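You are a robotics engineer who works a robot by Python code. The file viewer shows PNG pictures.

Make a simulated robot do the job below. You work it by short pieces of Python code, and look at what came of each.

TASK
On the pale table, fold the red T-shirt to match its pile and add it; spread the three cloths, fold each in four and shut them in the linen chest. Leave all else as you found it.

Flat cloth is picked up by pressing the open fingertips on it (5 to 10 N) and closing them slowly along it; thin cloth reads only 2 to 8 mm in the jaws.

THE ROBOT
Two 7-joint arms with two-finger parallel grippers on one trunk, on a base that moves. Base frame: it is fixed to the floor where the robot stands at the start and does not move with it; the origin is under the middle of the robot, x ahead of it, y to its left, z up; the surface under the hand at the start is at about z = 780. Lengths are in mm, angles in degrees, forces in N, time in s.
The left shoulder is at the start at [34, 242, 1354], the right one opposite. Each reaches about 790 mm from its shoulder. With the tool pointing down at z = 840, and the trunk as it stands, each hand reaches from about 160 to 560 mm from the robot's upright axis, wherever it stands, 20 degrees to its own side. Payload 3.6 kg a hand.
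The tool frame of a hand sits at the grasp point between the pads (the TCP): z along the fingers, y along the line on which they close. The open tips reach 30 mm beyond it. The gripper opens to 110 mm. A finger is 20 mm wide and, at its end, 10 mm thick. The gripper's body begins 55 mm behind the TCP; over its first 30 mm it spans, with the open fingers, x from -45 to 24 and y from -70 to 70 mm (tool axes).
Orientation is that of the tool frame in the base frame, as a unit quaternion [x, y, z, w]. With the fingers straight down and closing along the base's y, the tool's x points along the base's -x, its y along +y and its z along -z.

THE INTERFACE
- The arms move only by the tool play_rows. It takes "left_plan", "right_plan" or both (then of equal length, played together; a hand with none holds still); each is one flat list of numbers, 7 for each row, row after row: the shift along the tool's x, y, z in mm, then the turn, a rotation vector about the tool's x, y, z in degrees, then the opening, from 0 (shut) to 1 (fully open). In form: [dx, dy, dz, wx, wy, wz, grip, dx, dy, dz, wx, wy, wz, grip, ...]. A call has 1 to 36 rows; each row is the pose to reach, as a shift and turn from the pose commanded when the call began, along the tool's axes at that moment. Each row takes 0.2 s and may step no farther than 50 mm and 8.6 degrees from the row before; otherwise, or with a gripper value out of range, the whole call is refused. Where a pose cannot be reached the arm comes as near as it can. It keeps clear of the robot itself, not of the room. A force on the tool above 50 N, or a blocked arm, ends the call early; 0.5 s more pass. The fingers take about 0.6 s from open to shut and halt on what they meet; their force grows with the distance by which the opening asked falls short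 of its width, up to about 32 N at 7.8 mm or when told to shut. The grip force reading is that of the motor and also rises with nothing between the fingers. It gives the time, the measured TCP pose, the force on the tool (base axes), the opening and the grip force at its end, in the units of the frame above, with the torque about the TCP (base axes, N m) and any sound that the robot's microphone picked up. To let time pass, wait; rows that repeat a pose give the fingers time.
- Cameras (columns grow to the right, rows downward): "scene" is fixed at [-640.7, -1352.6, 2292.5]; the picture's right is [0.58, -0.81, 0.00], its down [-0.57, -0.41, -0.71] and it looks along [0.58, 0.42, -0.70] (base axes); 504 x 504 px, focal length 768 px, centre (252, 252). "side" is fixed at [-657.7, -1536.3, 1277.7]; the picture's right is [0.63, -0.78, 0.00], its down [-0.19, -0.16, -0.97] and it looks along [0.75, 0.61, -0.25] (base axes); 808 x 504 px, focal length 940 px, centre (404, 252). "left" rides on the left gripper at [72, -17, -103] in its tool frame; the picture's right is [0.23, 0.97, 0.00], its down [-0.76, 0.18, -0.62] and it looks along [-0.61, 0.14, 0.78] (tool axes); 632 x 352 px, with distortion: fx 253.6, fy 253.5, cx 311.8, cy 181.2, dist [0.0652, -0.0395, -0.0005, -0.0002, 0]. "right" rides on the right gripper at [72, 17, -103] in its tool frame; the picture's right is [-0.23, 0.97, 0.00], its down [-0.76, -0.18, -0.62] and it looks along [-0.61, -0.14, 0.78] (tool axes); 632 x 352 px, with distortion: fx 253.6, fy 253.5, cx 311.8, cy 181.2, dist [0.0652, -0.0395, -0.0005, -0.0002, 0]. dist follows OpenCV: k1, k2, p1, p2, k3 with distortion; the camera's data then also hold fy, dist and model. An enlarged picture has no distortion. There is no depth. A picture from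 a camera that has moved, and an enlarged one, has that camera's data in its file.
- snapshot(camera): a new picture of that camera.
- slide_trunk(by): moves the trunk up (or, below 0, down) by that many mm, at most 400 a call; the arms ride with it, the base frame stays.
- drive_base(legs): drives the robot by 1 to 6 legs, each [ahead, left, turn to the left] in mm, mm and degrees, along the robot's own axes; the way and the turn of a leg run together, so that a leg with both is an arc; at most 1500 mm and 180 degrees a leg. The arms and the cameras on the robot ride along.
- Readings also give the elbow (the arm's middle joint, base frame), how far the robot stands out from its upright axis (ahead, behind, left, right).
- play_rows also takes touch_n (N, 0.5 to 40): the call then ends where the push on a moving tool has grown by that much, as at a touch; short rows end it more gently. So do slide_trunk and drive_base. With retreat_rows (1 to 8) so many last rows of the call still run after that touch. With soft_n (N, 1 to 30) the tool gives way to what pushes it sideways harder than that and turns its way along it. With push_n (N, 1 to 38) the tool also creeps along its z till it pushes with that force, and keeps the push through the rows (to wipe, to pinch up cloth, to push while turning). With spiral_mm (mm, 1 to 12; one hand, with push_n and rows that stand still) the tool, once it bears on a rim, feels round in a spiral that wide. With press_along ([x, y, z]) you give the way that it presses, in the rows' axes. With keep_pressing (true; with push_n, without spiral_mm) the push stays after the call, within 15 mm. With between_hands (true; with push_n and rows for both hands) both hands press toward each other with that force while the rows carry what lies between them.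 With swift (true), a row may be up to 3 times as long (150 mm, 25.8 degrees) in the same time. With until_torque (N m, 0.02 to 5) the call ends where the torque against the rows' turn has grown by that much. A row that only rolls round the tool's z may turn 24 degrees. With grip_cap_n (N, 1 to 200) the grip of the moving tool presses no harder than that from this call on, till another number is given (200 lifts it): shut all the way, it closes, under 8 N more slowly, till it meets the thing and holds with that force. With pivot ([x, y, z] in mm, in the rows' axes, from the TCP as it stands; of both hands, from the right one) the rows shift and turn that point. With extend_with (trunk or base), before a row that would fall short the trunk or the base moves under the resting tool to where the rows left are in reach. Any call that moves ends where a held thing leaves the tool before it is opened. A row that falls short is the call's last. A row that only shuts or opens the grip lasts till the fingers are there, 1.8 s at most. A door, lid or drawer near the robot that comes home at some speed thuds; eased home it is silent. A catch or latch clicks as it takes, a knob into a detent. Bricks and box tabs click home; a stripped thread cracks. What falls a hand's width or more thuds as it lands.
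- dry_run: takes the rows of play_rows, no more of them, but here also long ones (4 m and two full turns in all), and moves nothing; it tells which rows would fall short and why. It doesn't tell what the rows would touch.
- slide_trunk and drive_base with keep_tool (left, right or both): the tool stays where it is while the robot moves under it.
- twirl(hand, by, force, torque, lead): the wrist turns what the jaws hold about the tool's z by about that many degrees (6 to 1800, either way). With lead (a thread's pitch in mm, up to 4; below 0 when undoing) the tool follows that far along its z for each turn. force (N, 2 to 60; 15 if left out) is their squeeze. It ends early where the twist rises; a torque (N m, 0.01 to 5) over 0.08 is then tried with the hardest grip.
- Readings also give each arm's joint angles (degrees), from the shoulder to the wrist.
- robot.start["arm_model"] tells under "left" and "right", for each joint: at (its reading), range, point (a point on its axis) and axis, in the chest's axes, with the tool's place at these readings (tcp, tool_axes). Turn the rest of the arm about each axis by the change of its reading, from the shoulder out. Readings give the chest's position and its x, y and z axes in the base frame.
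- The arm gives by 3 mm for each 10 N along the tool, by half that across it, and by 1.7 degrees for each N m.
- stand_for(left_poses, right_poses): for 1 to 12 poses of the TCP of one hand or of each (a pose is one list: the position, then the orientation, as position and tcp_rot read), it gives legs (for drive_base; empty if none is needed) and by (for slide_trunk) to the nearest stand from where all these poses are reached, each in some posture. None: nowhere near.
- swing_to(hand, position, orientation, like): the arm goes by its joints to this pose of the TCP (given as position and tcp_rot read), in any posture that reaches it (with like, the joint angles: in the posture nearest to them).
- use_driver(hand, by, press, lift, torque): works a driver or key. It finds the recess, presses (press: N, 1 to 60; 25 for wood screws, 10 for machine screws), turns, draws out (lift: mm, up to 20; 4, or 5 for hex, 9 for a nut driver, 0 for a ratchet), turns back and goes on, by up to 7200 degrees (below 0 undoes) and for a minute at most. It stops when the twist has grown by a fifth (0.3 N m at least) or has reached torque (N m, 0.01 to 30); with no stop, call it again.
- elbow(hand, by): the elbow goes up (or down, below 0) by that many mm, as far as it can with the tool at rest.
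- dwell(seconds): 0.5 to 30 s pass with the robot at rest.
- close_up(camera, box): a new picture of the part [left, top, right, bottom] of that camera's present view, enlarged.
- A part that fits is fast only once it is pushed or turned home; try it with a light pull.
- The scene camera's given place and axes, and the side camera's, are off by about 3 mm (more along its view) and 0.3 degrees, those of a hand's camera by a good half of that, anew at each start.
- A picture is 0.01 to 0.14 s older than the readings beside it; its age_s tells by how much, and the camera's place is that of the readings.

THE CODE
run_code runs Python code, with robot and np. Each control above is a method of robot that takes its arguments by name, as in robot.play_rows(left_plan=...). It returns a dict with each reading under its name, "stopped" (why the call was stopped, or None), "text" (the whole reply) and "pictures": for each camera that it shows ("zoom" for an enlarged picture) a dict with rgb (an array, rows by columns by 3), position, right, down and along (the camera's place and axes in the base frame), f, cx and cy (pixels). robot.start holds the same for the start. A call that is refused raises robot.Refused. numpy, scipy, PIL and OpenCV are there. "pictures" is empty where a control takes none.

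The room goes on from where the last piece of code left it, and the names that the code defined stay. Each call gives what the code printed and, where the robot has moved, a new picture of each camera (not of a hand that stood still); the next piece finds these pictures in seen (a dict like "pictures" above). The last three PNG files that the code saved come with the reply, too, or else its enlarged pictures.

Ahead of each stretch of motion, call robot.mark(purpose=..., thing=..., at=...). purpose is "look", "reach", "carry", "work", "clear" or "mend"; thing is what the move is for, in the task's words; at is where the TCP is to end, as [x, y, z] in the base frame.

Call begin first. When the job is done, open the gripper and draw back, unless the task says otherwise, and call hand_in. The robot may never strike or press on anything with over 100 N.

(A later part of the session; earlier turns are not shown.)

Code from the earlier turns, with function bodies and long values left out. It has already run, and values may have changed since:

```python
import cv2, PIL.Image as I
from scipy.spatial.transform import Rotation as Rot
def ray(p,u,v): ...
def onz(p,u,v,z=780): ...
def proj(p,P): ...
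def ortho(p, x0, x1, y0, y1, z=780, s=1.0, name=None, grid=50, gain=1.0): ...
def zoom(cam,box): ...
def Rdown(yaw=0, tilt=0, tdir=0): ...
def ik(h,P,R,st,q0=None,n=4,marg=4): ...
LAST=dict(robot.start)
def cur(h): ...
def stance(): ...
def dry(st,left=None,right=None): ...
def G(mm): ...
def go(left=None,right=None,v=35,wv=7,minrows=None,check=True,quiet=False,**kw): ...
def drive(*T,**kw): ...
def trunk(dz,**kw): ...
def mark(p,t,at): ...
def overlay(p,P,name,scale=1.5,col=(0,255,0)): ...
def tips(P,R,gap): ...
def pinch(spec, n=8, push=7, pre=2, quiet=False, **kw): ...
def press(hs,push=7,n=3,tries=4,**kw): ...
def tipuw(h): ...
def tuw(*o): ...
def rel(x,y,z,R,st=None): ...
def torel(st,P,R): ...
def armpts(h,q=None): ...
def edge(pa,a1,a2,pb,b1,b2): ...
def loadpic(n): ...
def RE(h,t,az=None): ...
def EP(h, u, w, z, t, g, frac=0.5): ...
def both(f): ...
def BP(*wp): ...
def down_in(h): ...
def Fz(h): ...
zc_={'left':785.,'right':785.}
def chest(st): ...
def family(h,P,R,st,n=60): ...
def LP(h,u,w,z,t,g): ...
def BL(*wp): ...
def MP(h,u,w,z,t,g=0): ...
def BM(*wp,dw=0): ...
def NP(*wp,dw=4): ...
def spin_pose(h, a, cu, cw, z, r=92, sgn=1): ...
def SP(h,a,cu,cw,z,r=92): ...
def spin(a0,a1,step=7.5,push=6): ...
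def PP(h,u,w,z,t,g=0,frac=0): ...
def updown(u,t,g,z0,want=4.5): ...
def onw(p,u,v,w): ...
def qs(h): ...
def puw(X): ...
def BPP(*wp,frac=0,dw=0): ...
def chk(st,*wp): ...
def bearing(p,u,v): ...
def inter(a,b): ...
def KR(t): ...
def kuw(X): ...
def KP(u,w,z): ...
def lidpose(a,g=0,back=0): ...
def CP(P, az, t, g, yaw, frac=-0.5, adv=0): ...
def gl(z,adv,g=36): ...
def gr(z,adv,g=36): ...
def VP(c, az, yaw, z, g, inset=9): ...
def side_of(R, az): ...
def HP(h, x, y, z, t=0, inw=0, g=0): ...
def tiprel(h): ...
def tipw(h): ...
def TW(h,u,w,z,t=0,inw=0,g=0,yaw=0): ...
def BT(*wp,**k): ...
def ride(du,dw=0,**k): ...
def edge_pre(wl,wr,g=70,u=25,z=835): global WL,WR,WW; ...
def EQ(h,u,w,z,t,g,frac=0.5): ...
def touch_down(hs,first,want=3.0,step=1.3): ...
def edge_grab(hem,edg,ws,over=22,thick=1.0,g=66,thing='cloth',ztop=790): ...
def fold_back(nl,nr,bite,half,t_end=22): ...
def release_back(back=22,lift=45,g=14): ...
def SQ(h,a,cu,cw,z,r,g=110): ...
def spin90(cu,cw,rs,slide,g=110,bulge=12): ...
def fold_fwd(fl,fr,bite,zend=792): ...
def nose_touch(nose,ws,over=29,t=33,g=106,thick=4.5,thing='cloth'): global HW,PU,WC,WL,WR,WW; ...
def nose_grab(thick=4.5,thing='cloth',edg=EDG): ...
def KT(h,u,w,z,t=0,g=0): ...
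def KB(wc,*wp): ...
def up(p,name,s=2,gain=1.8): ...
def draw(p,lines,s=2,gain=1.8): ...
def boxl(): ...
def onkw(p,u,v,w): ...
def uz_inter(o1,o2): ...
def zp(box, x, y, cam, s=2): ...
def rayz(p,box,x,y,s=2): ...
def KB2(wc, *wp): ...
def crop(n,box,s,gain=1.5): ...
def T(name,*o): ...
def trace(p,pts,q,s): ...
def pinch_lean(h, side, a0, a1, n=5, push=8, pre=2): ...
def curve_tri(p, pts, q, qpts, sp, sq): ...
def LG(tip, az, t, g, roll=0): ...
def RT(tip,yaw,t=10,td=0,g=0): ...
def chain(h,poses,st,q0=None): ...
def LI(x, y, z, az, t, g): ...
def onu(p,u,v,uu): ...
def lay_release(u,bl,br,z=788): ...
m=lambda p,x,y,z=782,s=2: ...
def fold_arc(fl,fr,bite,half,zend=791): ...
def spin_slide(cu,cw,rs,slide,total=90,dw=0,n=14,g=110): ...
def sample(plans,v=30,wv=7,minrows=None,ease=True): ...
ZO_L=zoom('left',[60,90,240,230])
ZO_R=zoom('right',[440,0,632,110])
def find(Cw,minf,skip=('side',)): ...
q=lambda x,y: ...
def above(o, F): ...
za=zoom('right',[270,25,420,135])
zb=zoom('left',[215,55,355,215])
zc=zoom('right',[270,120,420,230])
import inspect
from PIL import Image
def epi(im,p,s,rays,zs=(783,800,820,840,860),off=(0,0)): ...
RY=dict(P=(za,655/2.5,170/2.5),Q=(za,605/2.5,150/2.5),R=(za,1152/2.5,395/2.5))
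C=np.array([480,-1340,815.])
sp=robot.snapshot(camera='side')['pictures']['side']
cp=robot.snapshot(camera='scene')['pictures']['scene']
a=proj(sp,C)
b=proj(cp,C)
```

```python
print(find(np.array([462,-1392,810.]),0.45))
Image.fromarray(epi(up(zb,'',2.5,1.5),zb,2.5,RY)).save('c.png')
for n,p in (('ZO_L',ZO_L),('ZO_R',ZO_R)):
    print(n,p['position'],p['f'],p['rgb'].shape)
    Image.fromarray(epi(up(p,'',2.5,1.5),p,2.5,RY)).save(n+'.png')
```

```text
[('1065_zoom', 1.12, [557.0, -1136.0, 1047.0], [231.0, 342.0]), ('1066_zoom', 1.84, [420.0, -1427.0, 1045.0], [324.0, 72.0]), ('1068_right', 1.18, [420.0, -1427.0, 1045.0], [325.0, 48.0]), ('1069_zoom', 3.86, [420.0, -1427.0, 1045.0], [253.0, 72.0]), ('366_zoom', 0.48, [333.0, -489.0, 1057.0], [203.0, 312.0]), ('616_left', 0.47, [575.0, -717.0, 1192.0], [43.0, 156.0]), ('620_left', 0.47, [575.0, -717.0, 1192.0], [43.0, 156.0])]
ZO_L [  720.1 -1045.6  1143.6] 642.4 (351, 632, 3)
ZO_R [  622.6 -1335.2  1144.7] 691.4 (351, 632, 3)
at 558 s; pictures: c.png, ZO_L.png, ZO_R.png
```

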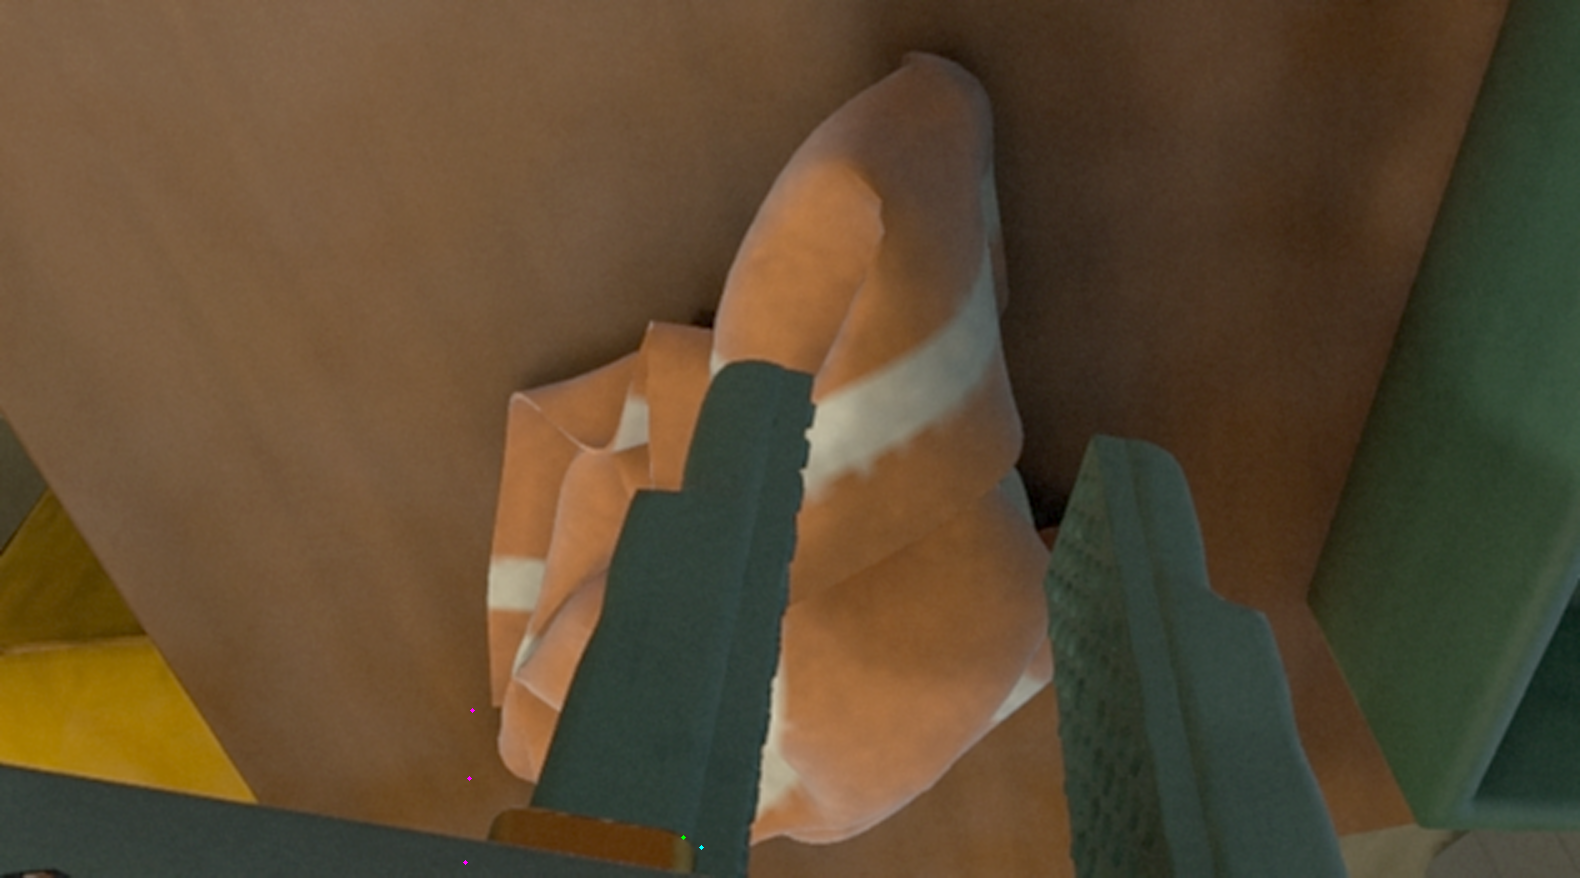

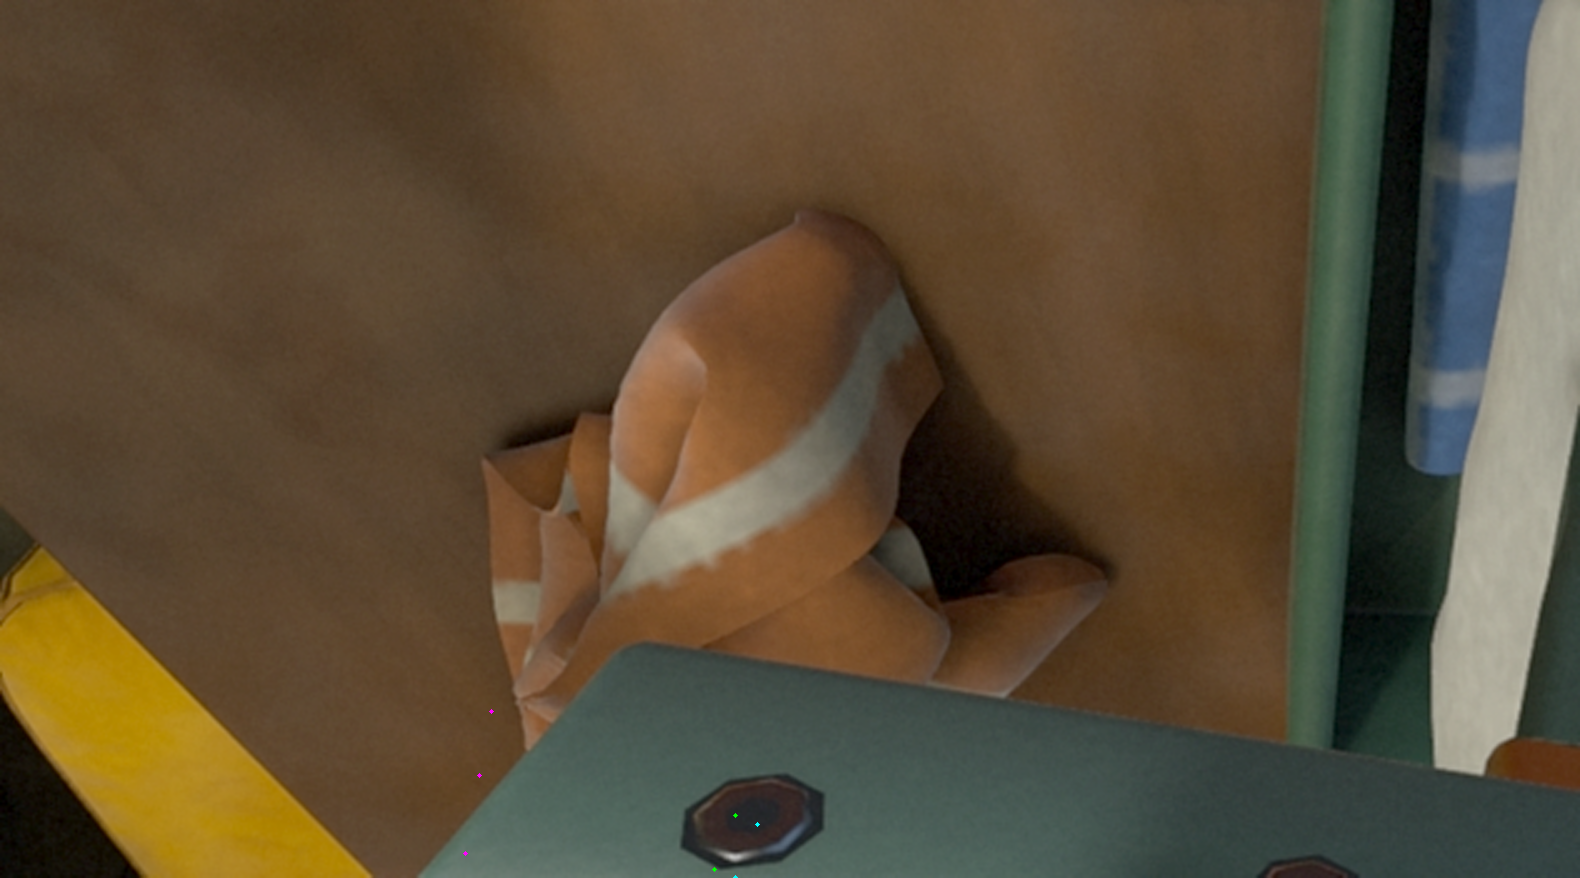

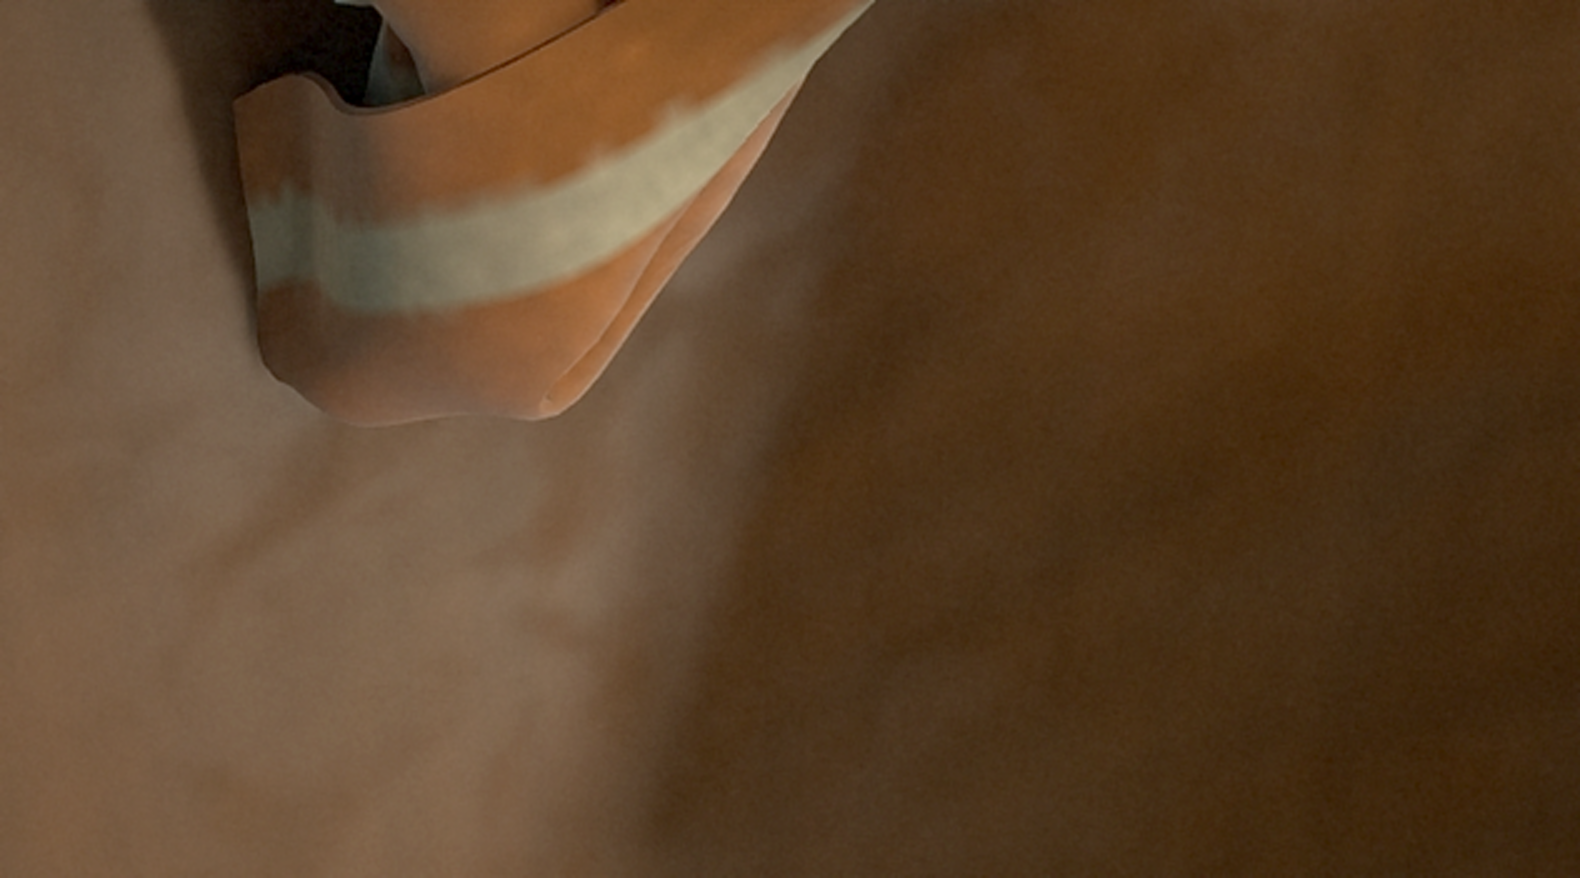

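```python
s=2.5
C1=T('C1',(ZO_R,235/s,100/s),(ZO_L,942/s,385/s))
print(proj(zb,C1)*s, proj(zc,C1)*s)
T('stripe hem-side at long edge',(ZO_R,250/s,205/s),(ZO_L,918/s,335/s))
T('stripe inner at long edge',(ZO_R,258/s,288/s),(ZO_L,900/s,290/s))
T('nose',(ZO_R,555/s,415/s),(ZO_L,680/s,335/s))
H=curve_tri(ZO_R,[(300,72),(330,90),(360,113),(430,96),(500,66),(600,10)],ZO_L,[(942,385),(905,440),(897,500),(880,540),(800,590),(700,645)],s,s)
zl=zoom('left',[230,130,440,247])
Image.fromarray(up(zl,'',2.5,1.5)).save('a.png')
Image.fromarray(up(seen['left'],'',2.5,1.5)).save('b.png') if 'left' in seen else None
```

```text
C1 [  570.5 -1262.6   779.3] [2.7 2.7]
[995.3 299.3] [573.2 477.1]
stripe hem-side at long edge [  571.5 -1247.3   780.5] [2.7 2.7]
stripe inner at long edge [  572.9 -1234.8   780.8] [2.7 2.7]
nose [  548.2 -1211.8   827.1] [2.5 2.5]
(300, 72) [  566. -1269.   819.] [0. 0.]
(330, 90) [  566. -1268.   832.] [0. 0.]
(360, 113) [  564. -1265.   839.] [0.1 0.1]
(430, 96) [  558. -1264.   846.] [0.1 0.1]
(500, 66) [  552. -1264.   850.] [0.1 0.1]
(600, 10) [  543. -1266.   854.] [0.1 0.1]
at 558 s; pictures: a.png, b.png
```

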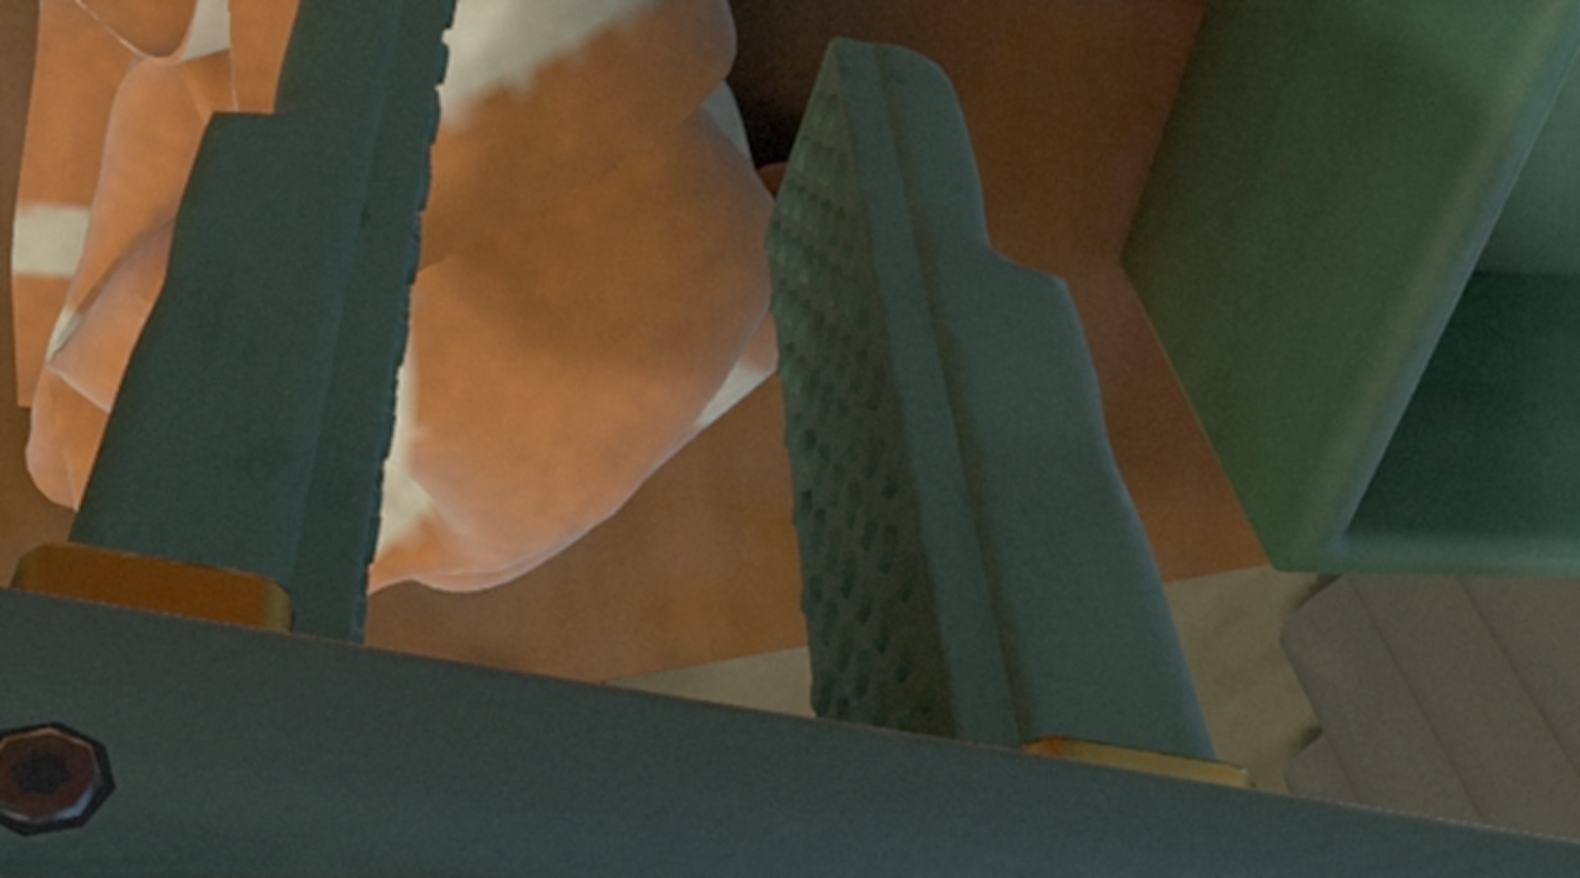

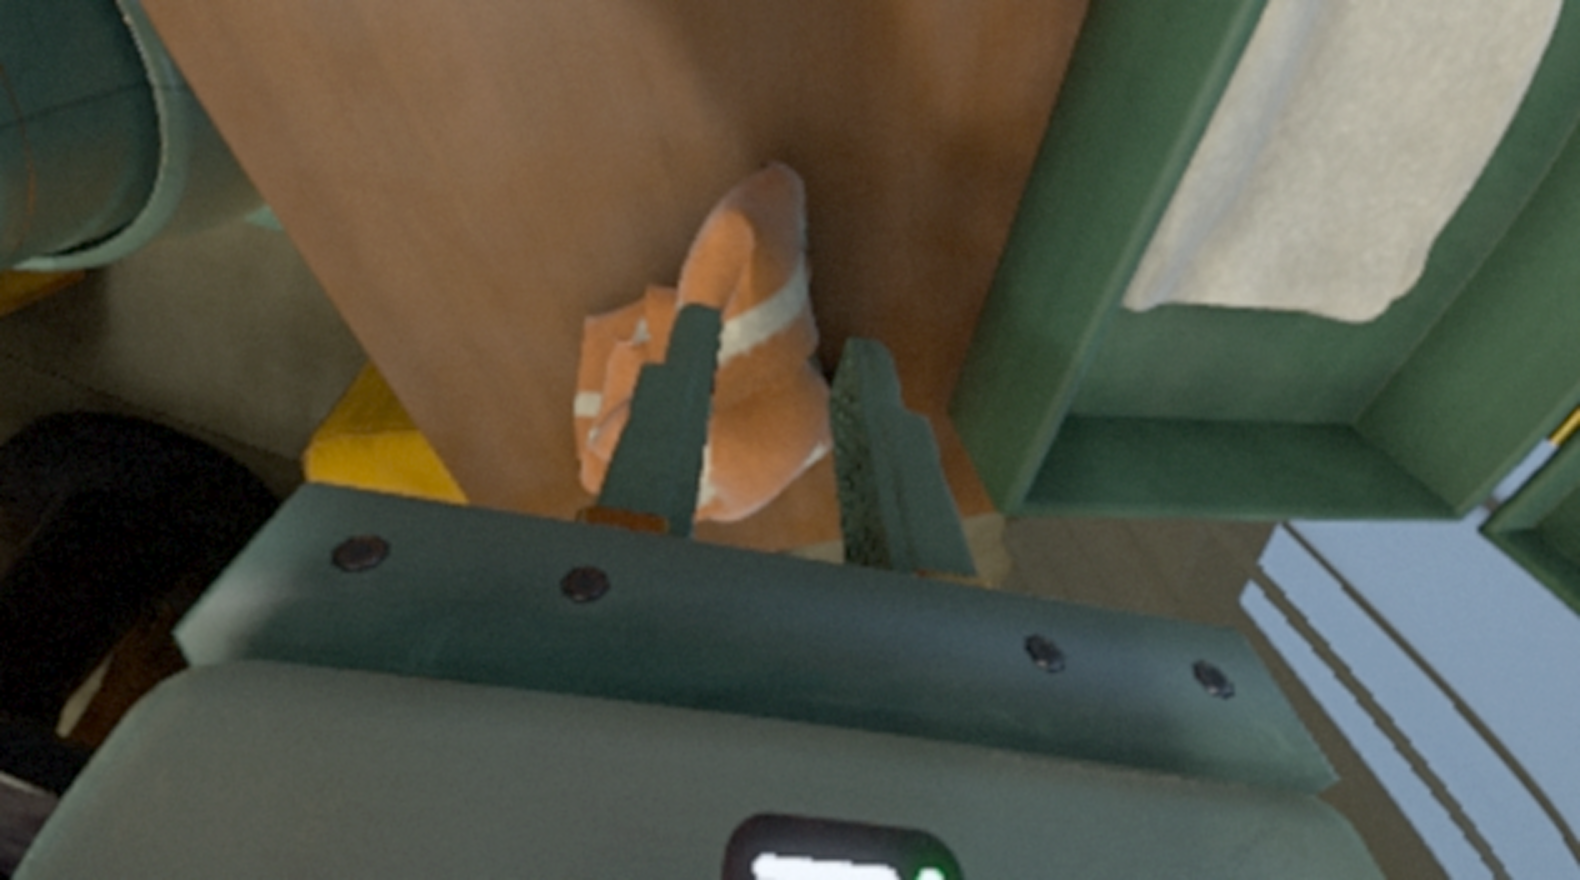

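```python
print(LAST['left_joint angles'],LAST['right_joint angles'],LAST["left joints allow a turn about the tool's z of"],stance())
def PC(tip,cam,t=0,td=0,g=0,t2=0,td2=0):
    # tips at tip, camera toward azimuth cam, tips lean t toward td (and t2 toward td2)
    R=Rdown(cam-180,t,td)
    if t2: R=Rot.from_rotvec(np.array([np.sin(np.radians(td2)),-np.cos(np.radians(td2)),0])*np.radians(t2))*R
    return (np.array(tip,float)-R.apply([0,0,30]),R,G(g))
st=stance()
for seq in ([20,-40,-95],):
    L=[PC((555,-1235,905),seq[0],5,85),PC((565,-1265,890),seq[1],12,85),PC((575,-1285,870),seq[2],20,85),PC((575,-1248,788),seq[2],20,85)]
    chain('left',L,st); print(dry(None,left=L))
```

```text
[52.3, 13.0, -48.1, 88.5, 90.3, -136.5, 10.2] [54.7, 14.5, -52.4, 88.5, 91.3, -132.2, 10.0] [180.0, -160.0] (55.1, -1082.5, -24.9, -104.10000000000014)
left worst 0.4 [  58.    5.  -50.   71.   93. -141.  -35.] [ 442. -992. 1072.]
left worst 0 [  65.   -6.  -53.   48.   83. -132. -106.] [  428. -1053.  1106.]
left worst 23.8 [  68.  -19.  -46.   26.   64. -125. -168.] [  394. -1107.  1133.]
left worst 37.0 [  68.   -7.  -87.   35.   90. -105. -168.] [  423. -1061.  1108.]
left hand would fall short: row 3, 4 (row 3: the arm is stretched; short by 14.0 mm and 22.0 degrees; the last pose is in reach with the trunk moved by -150.0 mm; with extend_with the robot looks for a place from which the rows are in reach)
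at 558 s; pictures: scene, side
```

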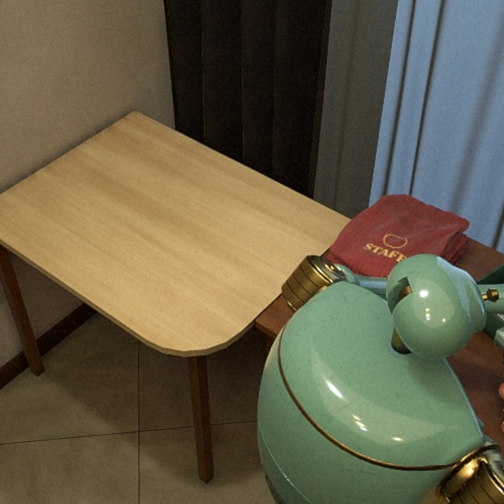

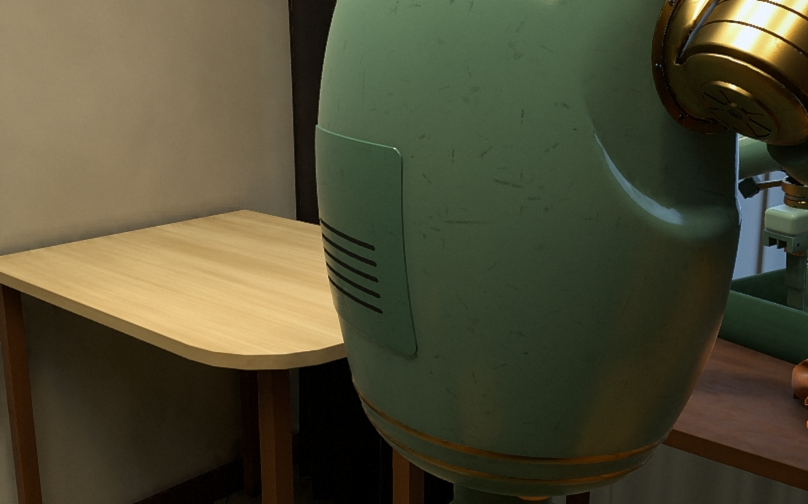

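```python
print(LAST['stands out'],LAST['trunk travel left (down, up)'])
for st2 in [(55,-1082.5,-24.9,-104),(130,-1117,-24.9,-104),(130,-1160,-24.9,-104),(150,-1150,-35,-104),(130,-1117,-24.9,-160)]:
    for cam in (-95,-75):
        L=[PC((555,-1235,905),20,5,85),PC((565,-1265,890),-40,12,85),PC((575,-1285,870),cam,20,85),PC((570,-1248,788),cam,20,85,0,8,0)]
        print(st2,cam)
        q=np.array(LAST['left_joint angles'])
        for P,R,g in L: e,q,el=ik('left',P,R,st2,q0=q,n=1)
        print('  ',e,q.round(0),el.round(0))
    P,R,g=PC((462,-1385,805),-115,25,65); e,q,el=ik('right',P,R,st2,q0=np.array(LAST['right_joint angles']),n=1); print('   right',e,q.round(0),el.round(0))
```

```text
[550.0, 320.0, 360.0, 370.0] [-364.0, 399.0]
(55, -1082.5, -24.9, -104) -95
   8.6 [  69.  -11.  -95.   30.   90. -100. -168.] [  411. -1077.  1111.]
(55, -1082.5, -24.9, -104) -75
   1.6 [  68.  -19.  -96.   13.   90.  -95. -159.] [  380. -1109.  1115.]
   right 0.0 [ 38.  18. -36.  76.  84. -99. -32.] [  133. -1471.  1006.]
(130, -1117, -24.9, -104) -95
   0.0 [  46.   -3.  -59.   63.   69. -135. -148.] [  455. -1046.  1022.]
(130, -1117, -24.9, -104) -75
   0.0 [  46.   -3.  -59.   63.   69. -135. -128.] [  455. -1046.  1022.]
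   right 0.3 [  26.   25.  -37.   98.   83. -100.  -21.] [  138. -1516.   985.]
(130, -1160, -24.9, -104) -95
   0.0 [  40.    4.  -56.   75.   71. -143. -144.] [  452. -1046.  1000.]
(130, -1160, -24.9, -104) -75
   0.0 [  40.    4.  -55.   75.   71. -143. -124.] [  452. -1046.  1000.]
   right 0.3 [  25.   22.  -40.  101.   79. -101.  -16.] [  143. -1541.   977.]
(150, -1150, -35, -104) -95
   0.3 [  34.   13.  -53.   88.   83. -153. -127.] [  496. -1036.   987.]
(150, -1150, -35, -104) -75
   0.3 [  34.   13.  -53.   88.   83. -153. -107.] [  496. -1036.   987.]
   right 0.1 [  29.   14.  -44.   94.   80. -104.  -21.] [  137. -1506.   975.]
(130, -1117, -24.9, -160) -95
   0.1 [  51.    1.  -61.   76.   94. -157. -126.] [  485. -1038.   977.]
(130, -1117, -24.9, -160) -75
   0.1 [  51.    1.  -61.   76.   94. -157. -106.] [  485. -1038.   977.]
   right 0.1 [  30.   28.  -36.  108.   91. -110.   -9.] [  149. -1536.   940.]
at 558 s; pictures: none, as the robot has not moved
```

```python
mark('reach','orange cloth',(570,-1258,816))
drive((130,-1117,-24.9),keep_tool='both')
Lp=[PC((556,-1232,912),15,5,85,30),PC((563,-1262,898),-38,13,85,30,3,0),PC((568,-1285,882),-88,20,85,30,6,0)]
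Rp=[PC((470,-1385,900),-114,10,60,34),PC((460,-1398,882),-112,18,65,38),PC((452,-1410,862),-110,25,70,40)]
print(dry(None,left=Lp,right=Rp))
r=go(left=Lp,right=Rp,wv=8)
```

```text
base [133.4, -1114.7, -24.7] stopped None [470.0, 300.0, 400.0, 400.0]
every row is in reach
t=565.6 stopped=None
  left p=[564.5, -1295.8, 910.1] F=[-0.6, -0.3, -2.0] gap=28.9 gf=0.1
  right p=[448.6, -1421.2, 889.4] F=[-0.7, 0.1, 0.4] gap=40.3 gf=0.0
  left joints allow a turn about the tool's z of: [50.0, -320.0] | right joints allow a turn about the tool's z of: [190.0, -150.0]
at 566 s; pictures: scene, right, left, side
```

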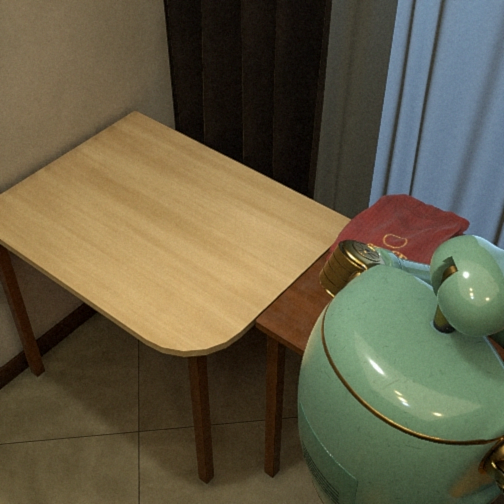

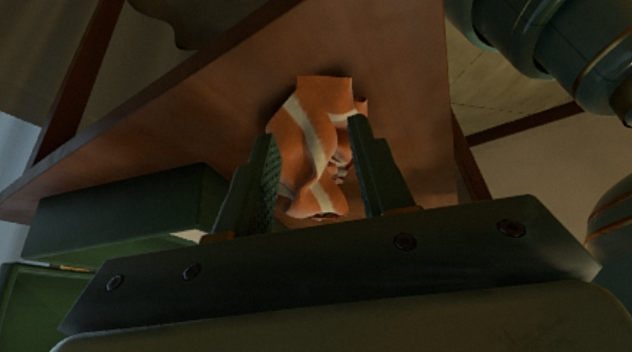

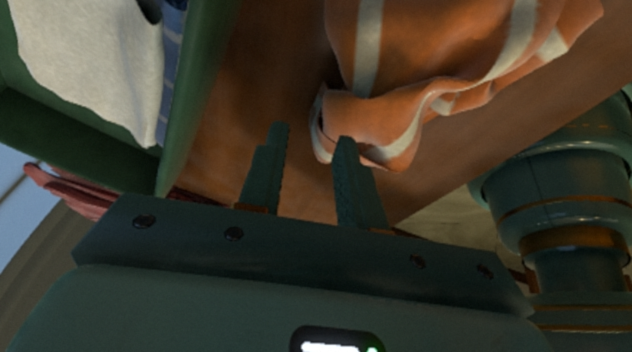

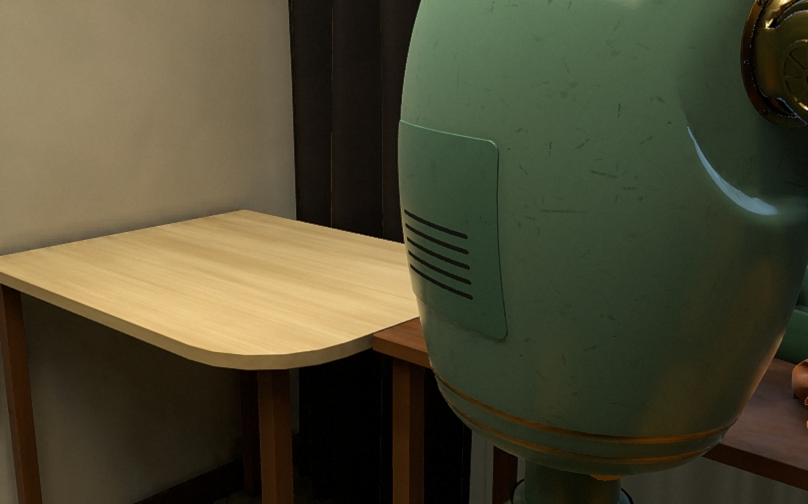

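```python
ya=zoom('right',[250,60,390,138]); yb=zoom('left',[260,70,440,170]); yc=zoom('right',[190,60,470,230])
Image.fromarray(epi(up(ya,'',2.5,1.7),ya,2.5,RY,zs=(783,790,800,810,820))).save('a.png')
Image.fromarray(up(yb,'',2.5,1.8)).save('b.png')
Image.fromarray(up(yc,'',2.5,1.7)).save('c.png')
print(proj(yb,C1)*2.5)
```

```text
[608.5   6.9]
at 566 s; pictures: a.png, b.png, c.png
```

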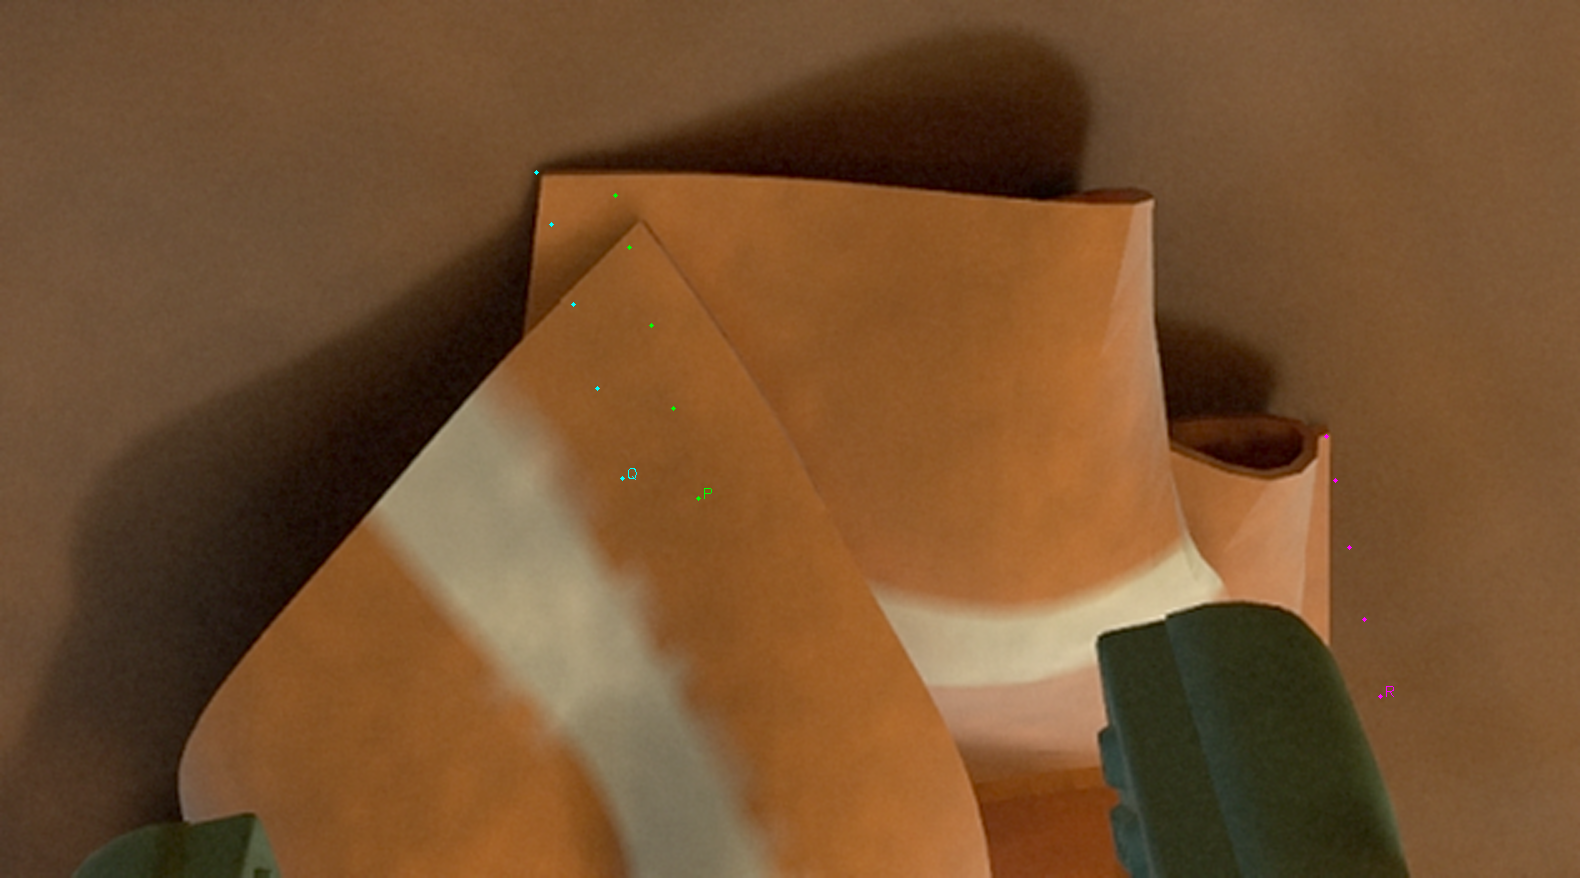

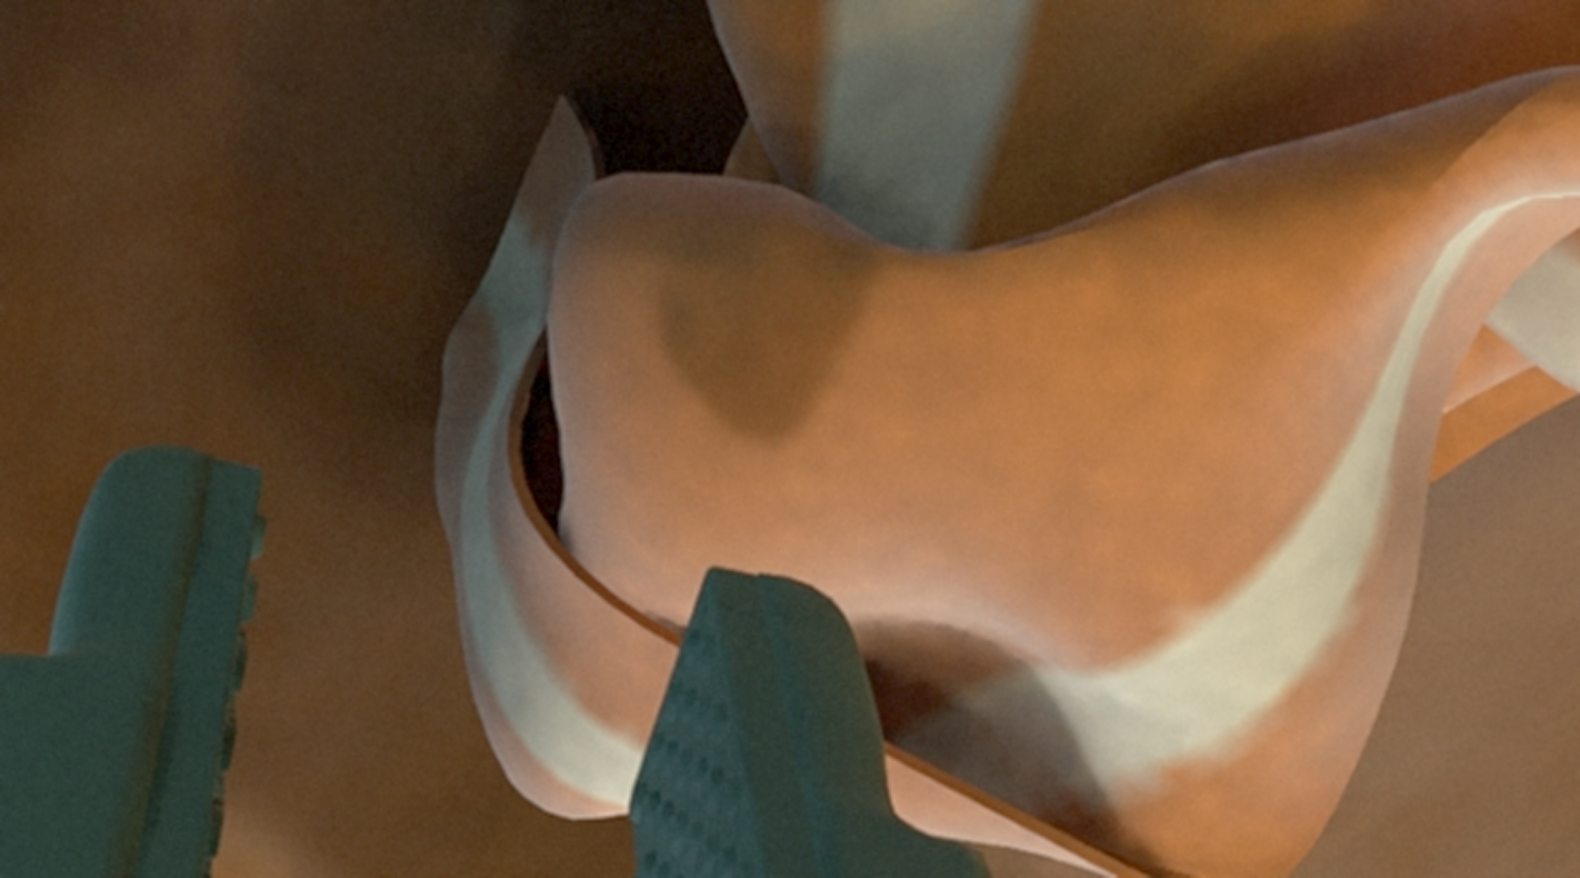

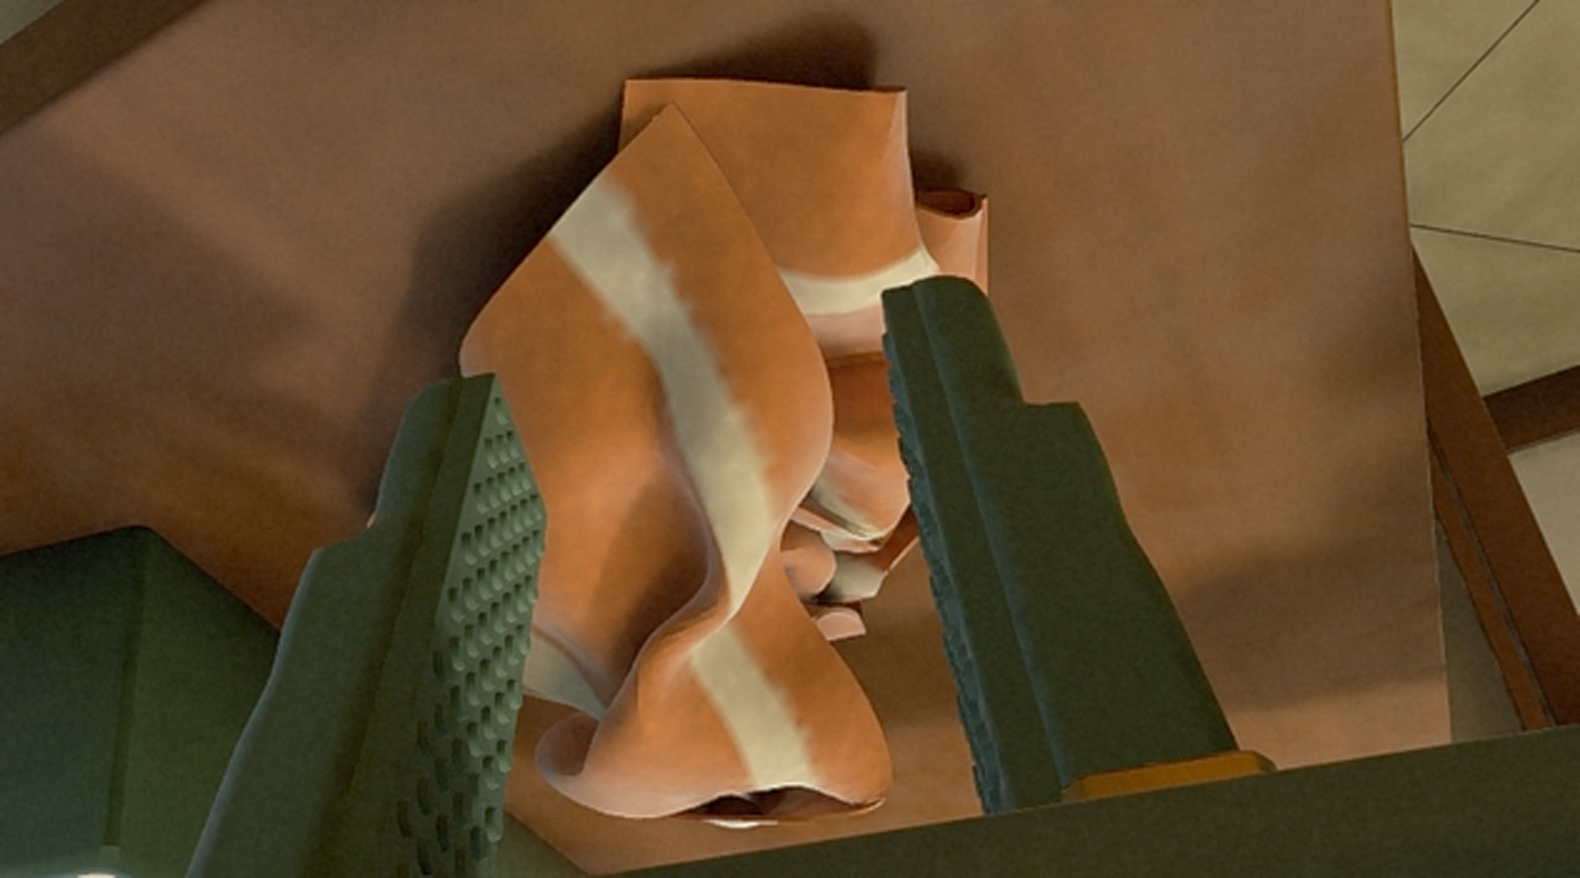

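```python
s=2.5
Pp=T('P',(za,655/s,170/s),(ya,641/s,222/s)); Qp=T('Q',(za,605/s,150/s),(ya,543/s,176/s))
T('T',(za,988/s,106/s),(ya,1153/s,200/s))
T('stripe1 long edge',(za,562/s,283/s),(ya,492/s,372/s)); T('stripe2 long edge',(za,485/s,376/s),(ya,372/s,514/s))
print('long'); curve_tri(za,[(620,212),(440,423),(400,468),(365,530)],ya,[(641,222),(492,372),(372,514),(230,675),(190,735),(179,780),(188,820)],s,s)
print('hem'); curve_tri(ya,[(700,305),(780,425),(850,555),(920,675),(970,780),(990,870)],za,[(655,170),(690,200),(740,275),(810,385),(860,490),(882,570),(888,650),(880,735)],s,s)
print('Qstripe'); curve_tri(ya,[(900,588),(1000,607),(1100,592),(1180,545)],za,[(780,383),(810,380),(900,370),(960,355),(1012,338)],s,s)
print('C1 own',onz(yb,563/s,97/s,782),onz(yb,517/s,212/s,782),onz(yb,480/s,292/s,782),onz(yb,445/s,355/s,782))
print('bulge'); 
for a,b in [(550,320),(570,205),(630,175),(562,530),(515,450),(600,175),(750,115),(725,172)]:
    print((a,b),[onz(yb,a/s,b/s,z).round(0) for z in (790,810,825,840)])
print(proj(yc,np.array([[560,-1290,830.],[560,-1280,840]]))*s)
```

```text
P [  462.8 -1387.8   787.2] [0.6 0.6]
Q [  467.2 -1392.5   783.7] [0.2 0.2]
T [  430.  -1372.9   793.7] [0.1 0.1]
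stripe1 long edge [  478.  -1384.9   789.8] [0.5 0.5]
stripe2 long edge [  490.6 -1383.    794.8] [0.3 0.3]
long
(620, 212) [  469. -1387.   789.] [0.1 0.1]
(440, 423) [  497. -1383.   798.] [0.1 0.1]
(400, 468) [  504. -1382.   801.] [0. 0.]
(365, 530) [  512. -1379.   802.] [0. 0.]
hem
(700, 305) [  461. -1382.   791.] [0. 0.]
(780, 425) [  460. -1373.   796.] [0. 0.]
(850, 555) [  459. -1367.   805.] [0. 0.]
(920, 675) [  459. -1357.   810.] [0. 0.]
(970, 780) [  461. -1346.   812.] [0.2 0.2]
(990, 870) [  458. -1352.   825.] [0.1 0.1]
Qstripe
(900, 588) [  457. -1363.   806.] [0.1 0.1]
(1000, 607) [  451. -1360.   810.] [0. 0.]
(1100, 592) [  444. -1358.   810.] [0. 0.]
(1180, 545) [  438. -1355.   807.] [0.2 0.2]
C1 own [  571.9 -1252.9   782. ] [  572.5 -1237.4   782. ] [  573.6 -1225.2   782. ] [  575.1 -1214.7   782. ]
bulge
(550, 320) [array([  565., -1232.,   790.]), array([  566., -1249.,   810.]), array([  567., -1262.,   825.]), array([  568., -1275.,   840.])]
(570, 205) [array([  568., -1247.,   790.]), array([  568., -1262.,   810.]), array([  569., -1274.,   825.]), array([  569., -1286.,   840.])]
(630, 175) [array([  563., -1253.,   790.]), array([  564., -1268.,   810.]), array([  565., -1279.,   825.]), array([  566., -1290.,   840.])]
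(562, 530) [array([  555., -1202.,   790.]), array([  557., -1222.,   810.]), array([  558., -1237.,   825.]), array([  560., -1253.,   840.])]
(515, 450) [array([  564., -1212.,   790.]), array([  565., -1231.,   810.]), array([  566., -1245.,   825.]), array([  566., -1260.,   840.])]
(600, 175) [array([  566., -1252.,   790.]), array([  567., -1267.,   810.]), array([  567., -1278.,   825.]), array([  568., -1289.,   840.])]
(750, 115) [array([  554., -1264.,   790.]), array([  556., -1278.,   810.]), array([  558., -1288.,   825.]), array([  559., -1299.,   840.])]
(725, 172) [array([  554., -1257.,   790.]), array([  556., -1272.,   810.]), array([  558., -1282.,   825.]), array([  559., -1293.,   840.])]
[[562.9 712.4]
 [591.2 764. ]]
at 566 s; pictures: none, as the robot has not moved
```

```python
pl_=seen['left']; P_,R_=cur('left')
for uv in [(72,258),(120,196),(490,262),(535,305)]:
    d=R_.inv().apply(ray(pl_,*uv)); o=R_.inv().apply(pl_['position']-P_); print(uv,(o+d*(24-o[0])/d[0]).round(0))
print(onz(ya,543/2.5,176/2.5,783.7),onz(ya,523/2.5,335/2.5,784),T('Qedge',(ya,523/2.5,335/2.5),(za,594/2.5,235/2.5)))
Lp=[PC((586,-1292,856),-92,21,85,20,4,0),PC((586,-1281,818),-94,22,85,20,3,0),PC((577,-1271,796),-94,22,85,20,3,0)]
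print(dry(None,left=Lp))
mark('reach','orange cloth',(576,-1251,816))
r=go(left=Lp,v=[25,18,12])
```

```text
(72, 258) [ 24. -50. -76.]
(120, 196) [ 24. -51. -59.]
(490, 262) [ 24.  44. -62.]
(535, 305) [ 24.  49. -73.]
Qedge [  472.5 -1387.4   791.3] [0.4 0.4]
[  467.  -1392.5   783.7] [  476.4 -1381.6   784. ] [  472.5 -1387.4   791.3]
every row is in reach
t=567.4 stopped=None
  left p=[574.0, -1281.9, 823.6] F=[-0.3, -0.2, -2.3] gap=20.0 gf=0.1
  right p=[448.6, -1421.2, 889.4] F=[-0.5, 0.0, 0.5] gap=40.3 gf=0.0
  left joints allow a turn about the tool's z of: [20.0, -330.0]
at 567 s; pictures: scene, left, side
```

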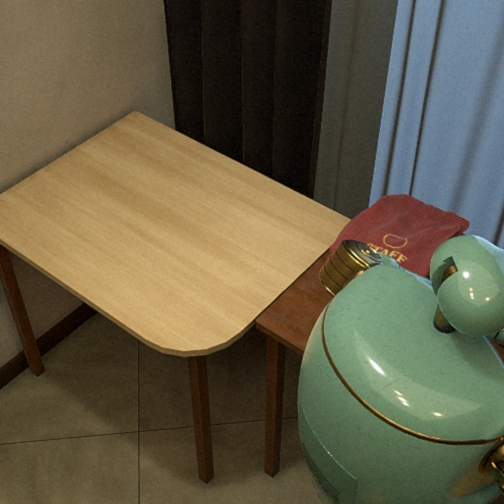

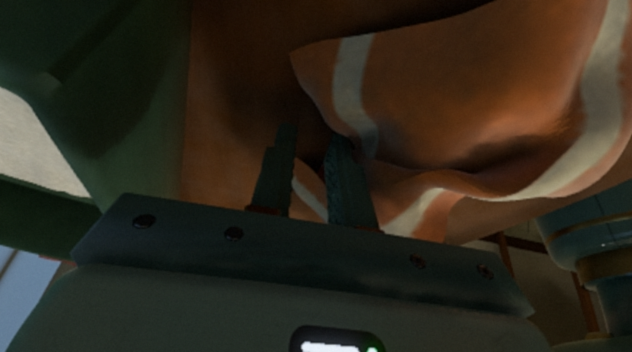

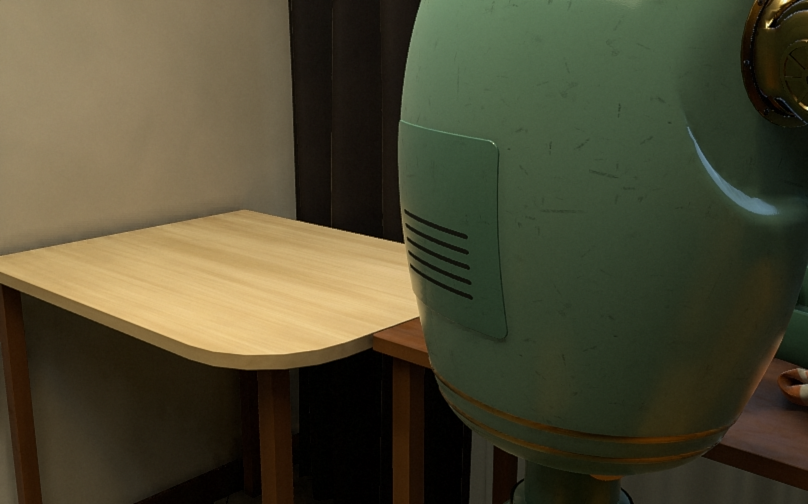

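```python
yd=zoom('left',[220,120,410,226]); im=up(yd,'',2.5,3.0); Image.fromarray(im).save('a.png')
for X in [(571.9,-1252.9,782),(572.5,-1237.4,782),(567,-1258,820),(566,-1258,835)]: print(X,proj(yd,np.array(X,float))*2.5)
```

```text
(571.9, -1252.9, 782) [817.5 171.7]
(572.5, -1237.4, 782) [782.8 279.5]
(567, -1258, 820) [827.8 552.4]
(566, -1258, 835) [814.3 746.4]
at 567 s; pictures: a.png
```

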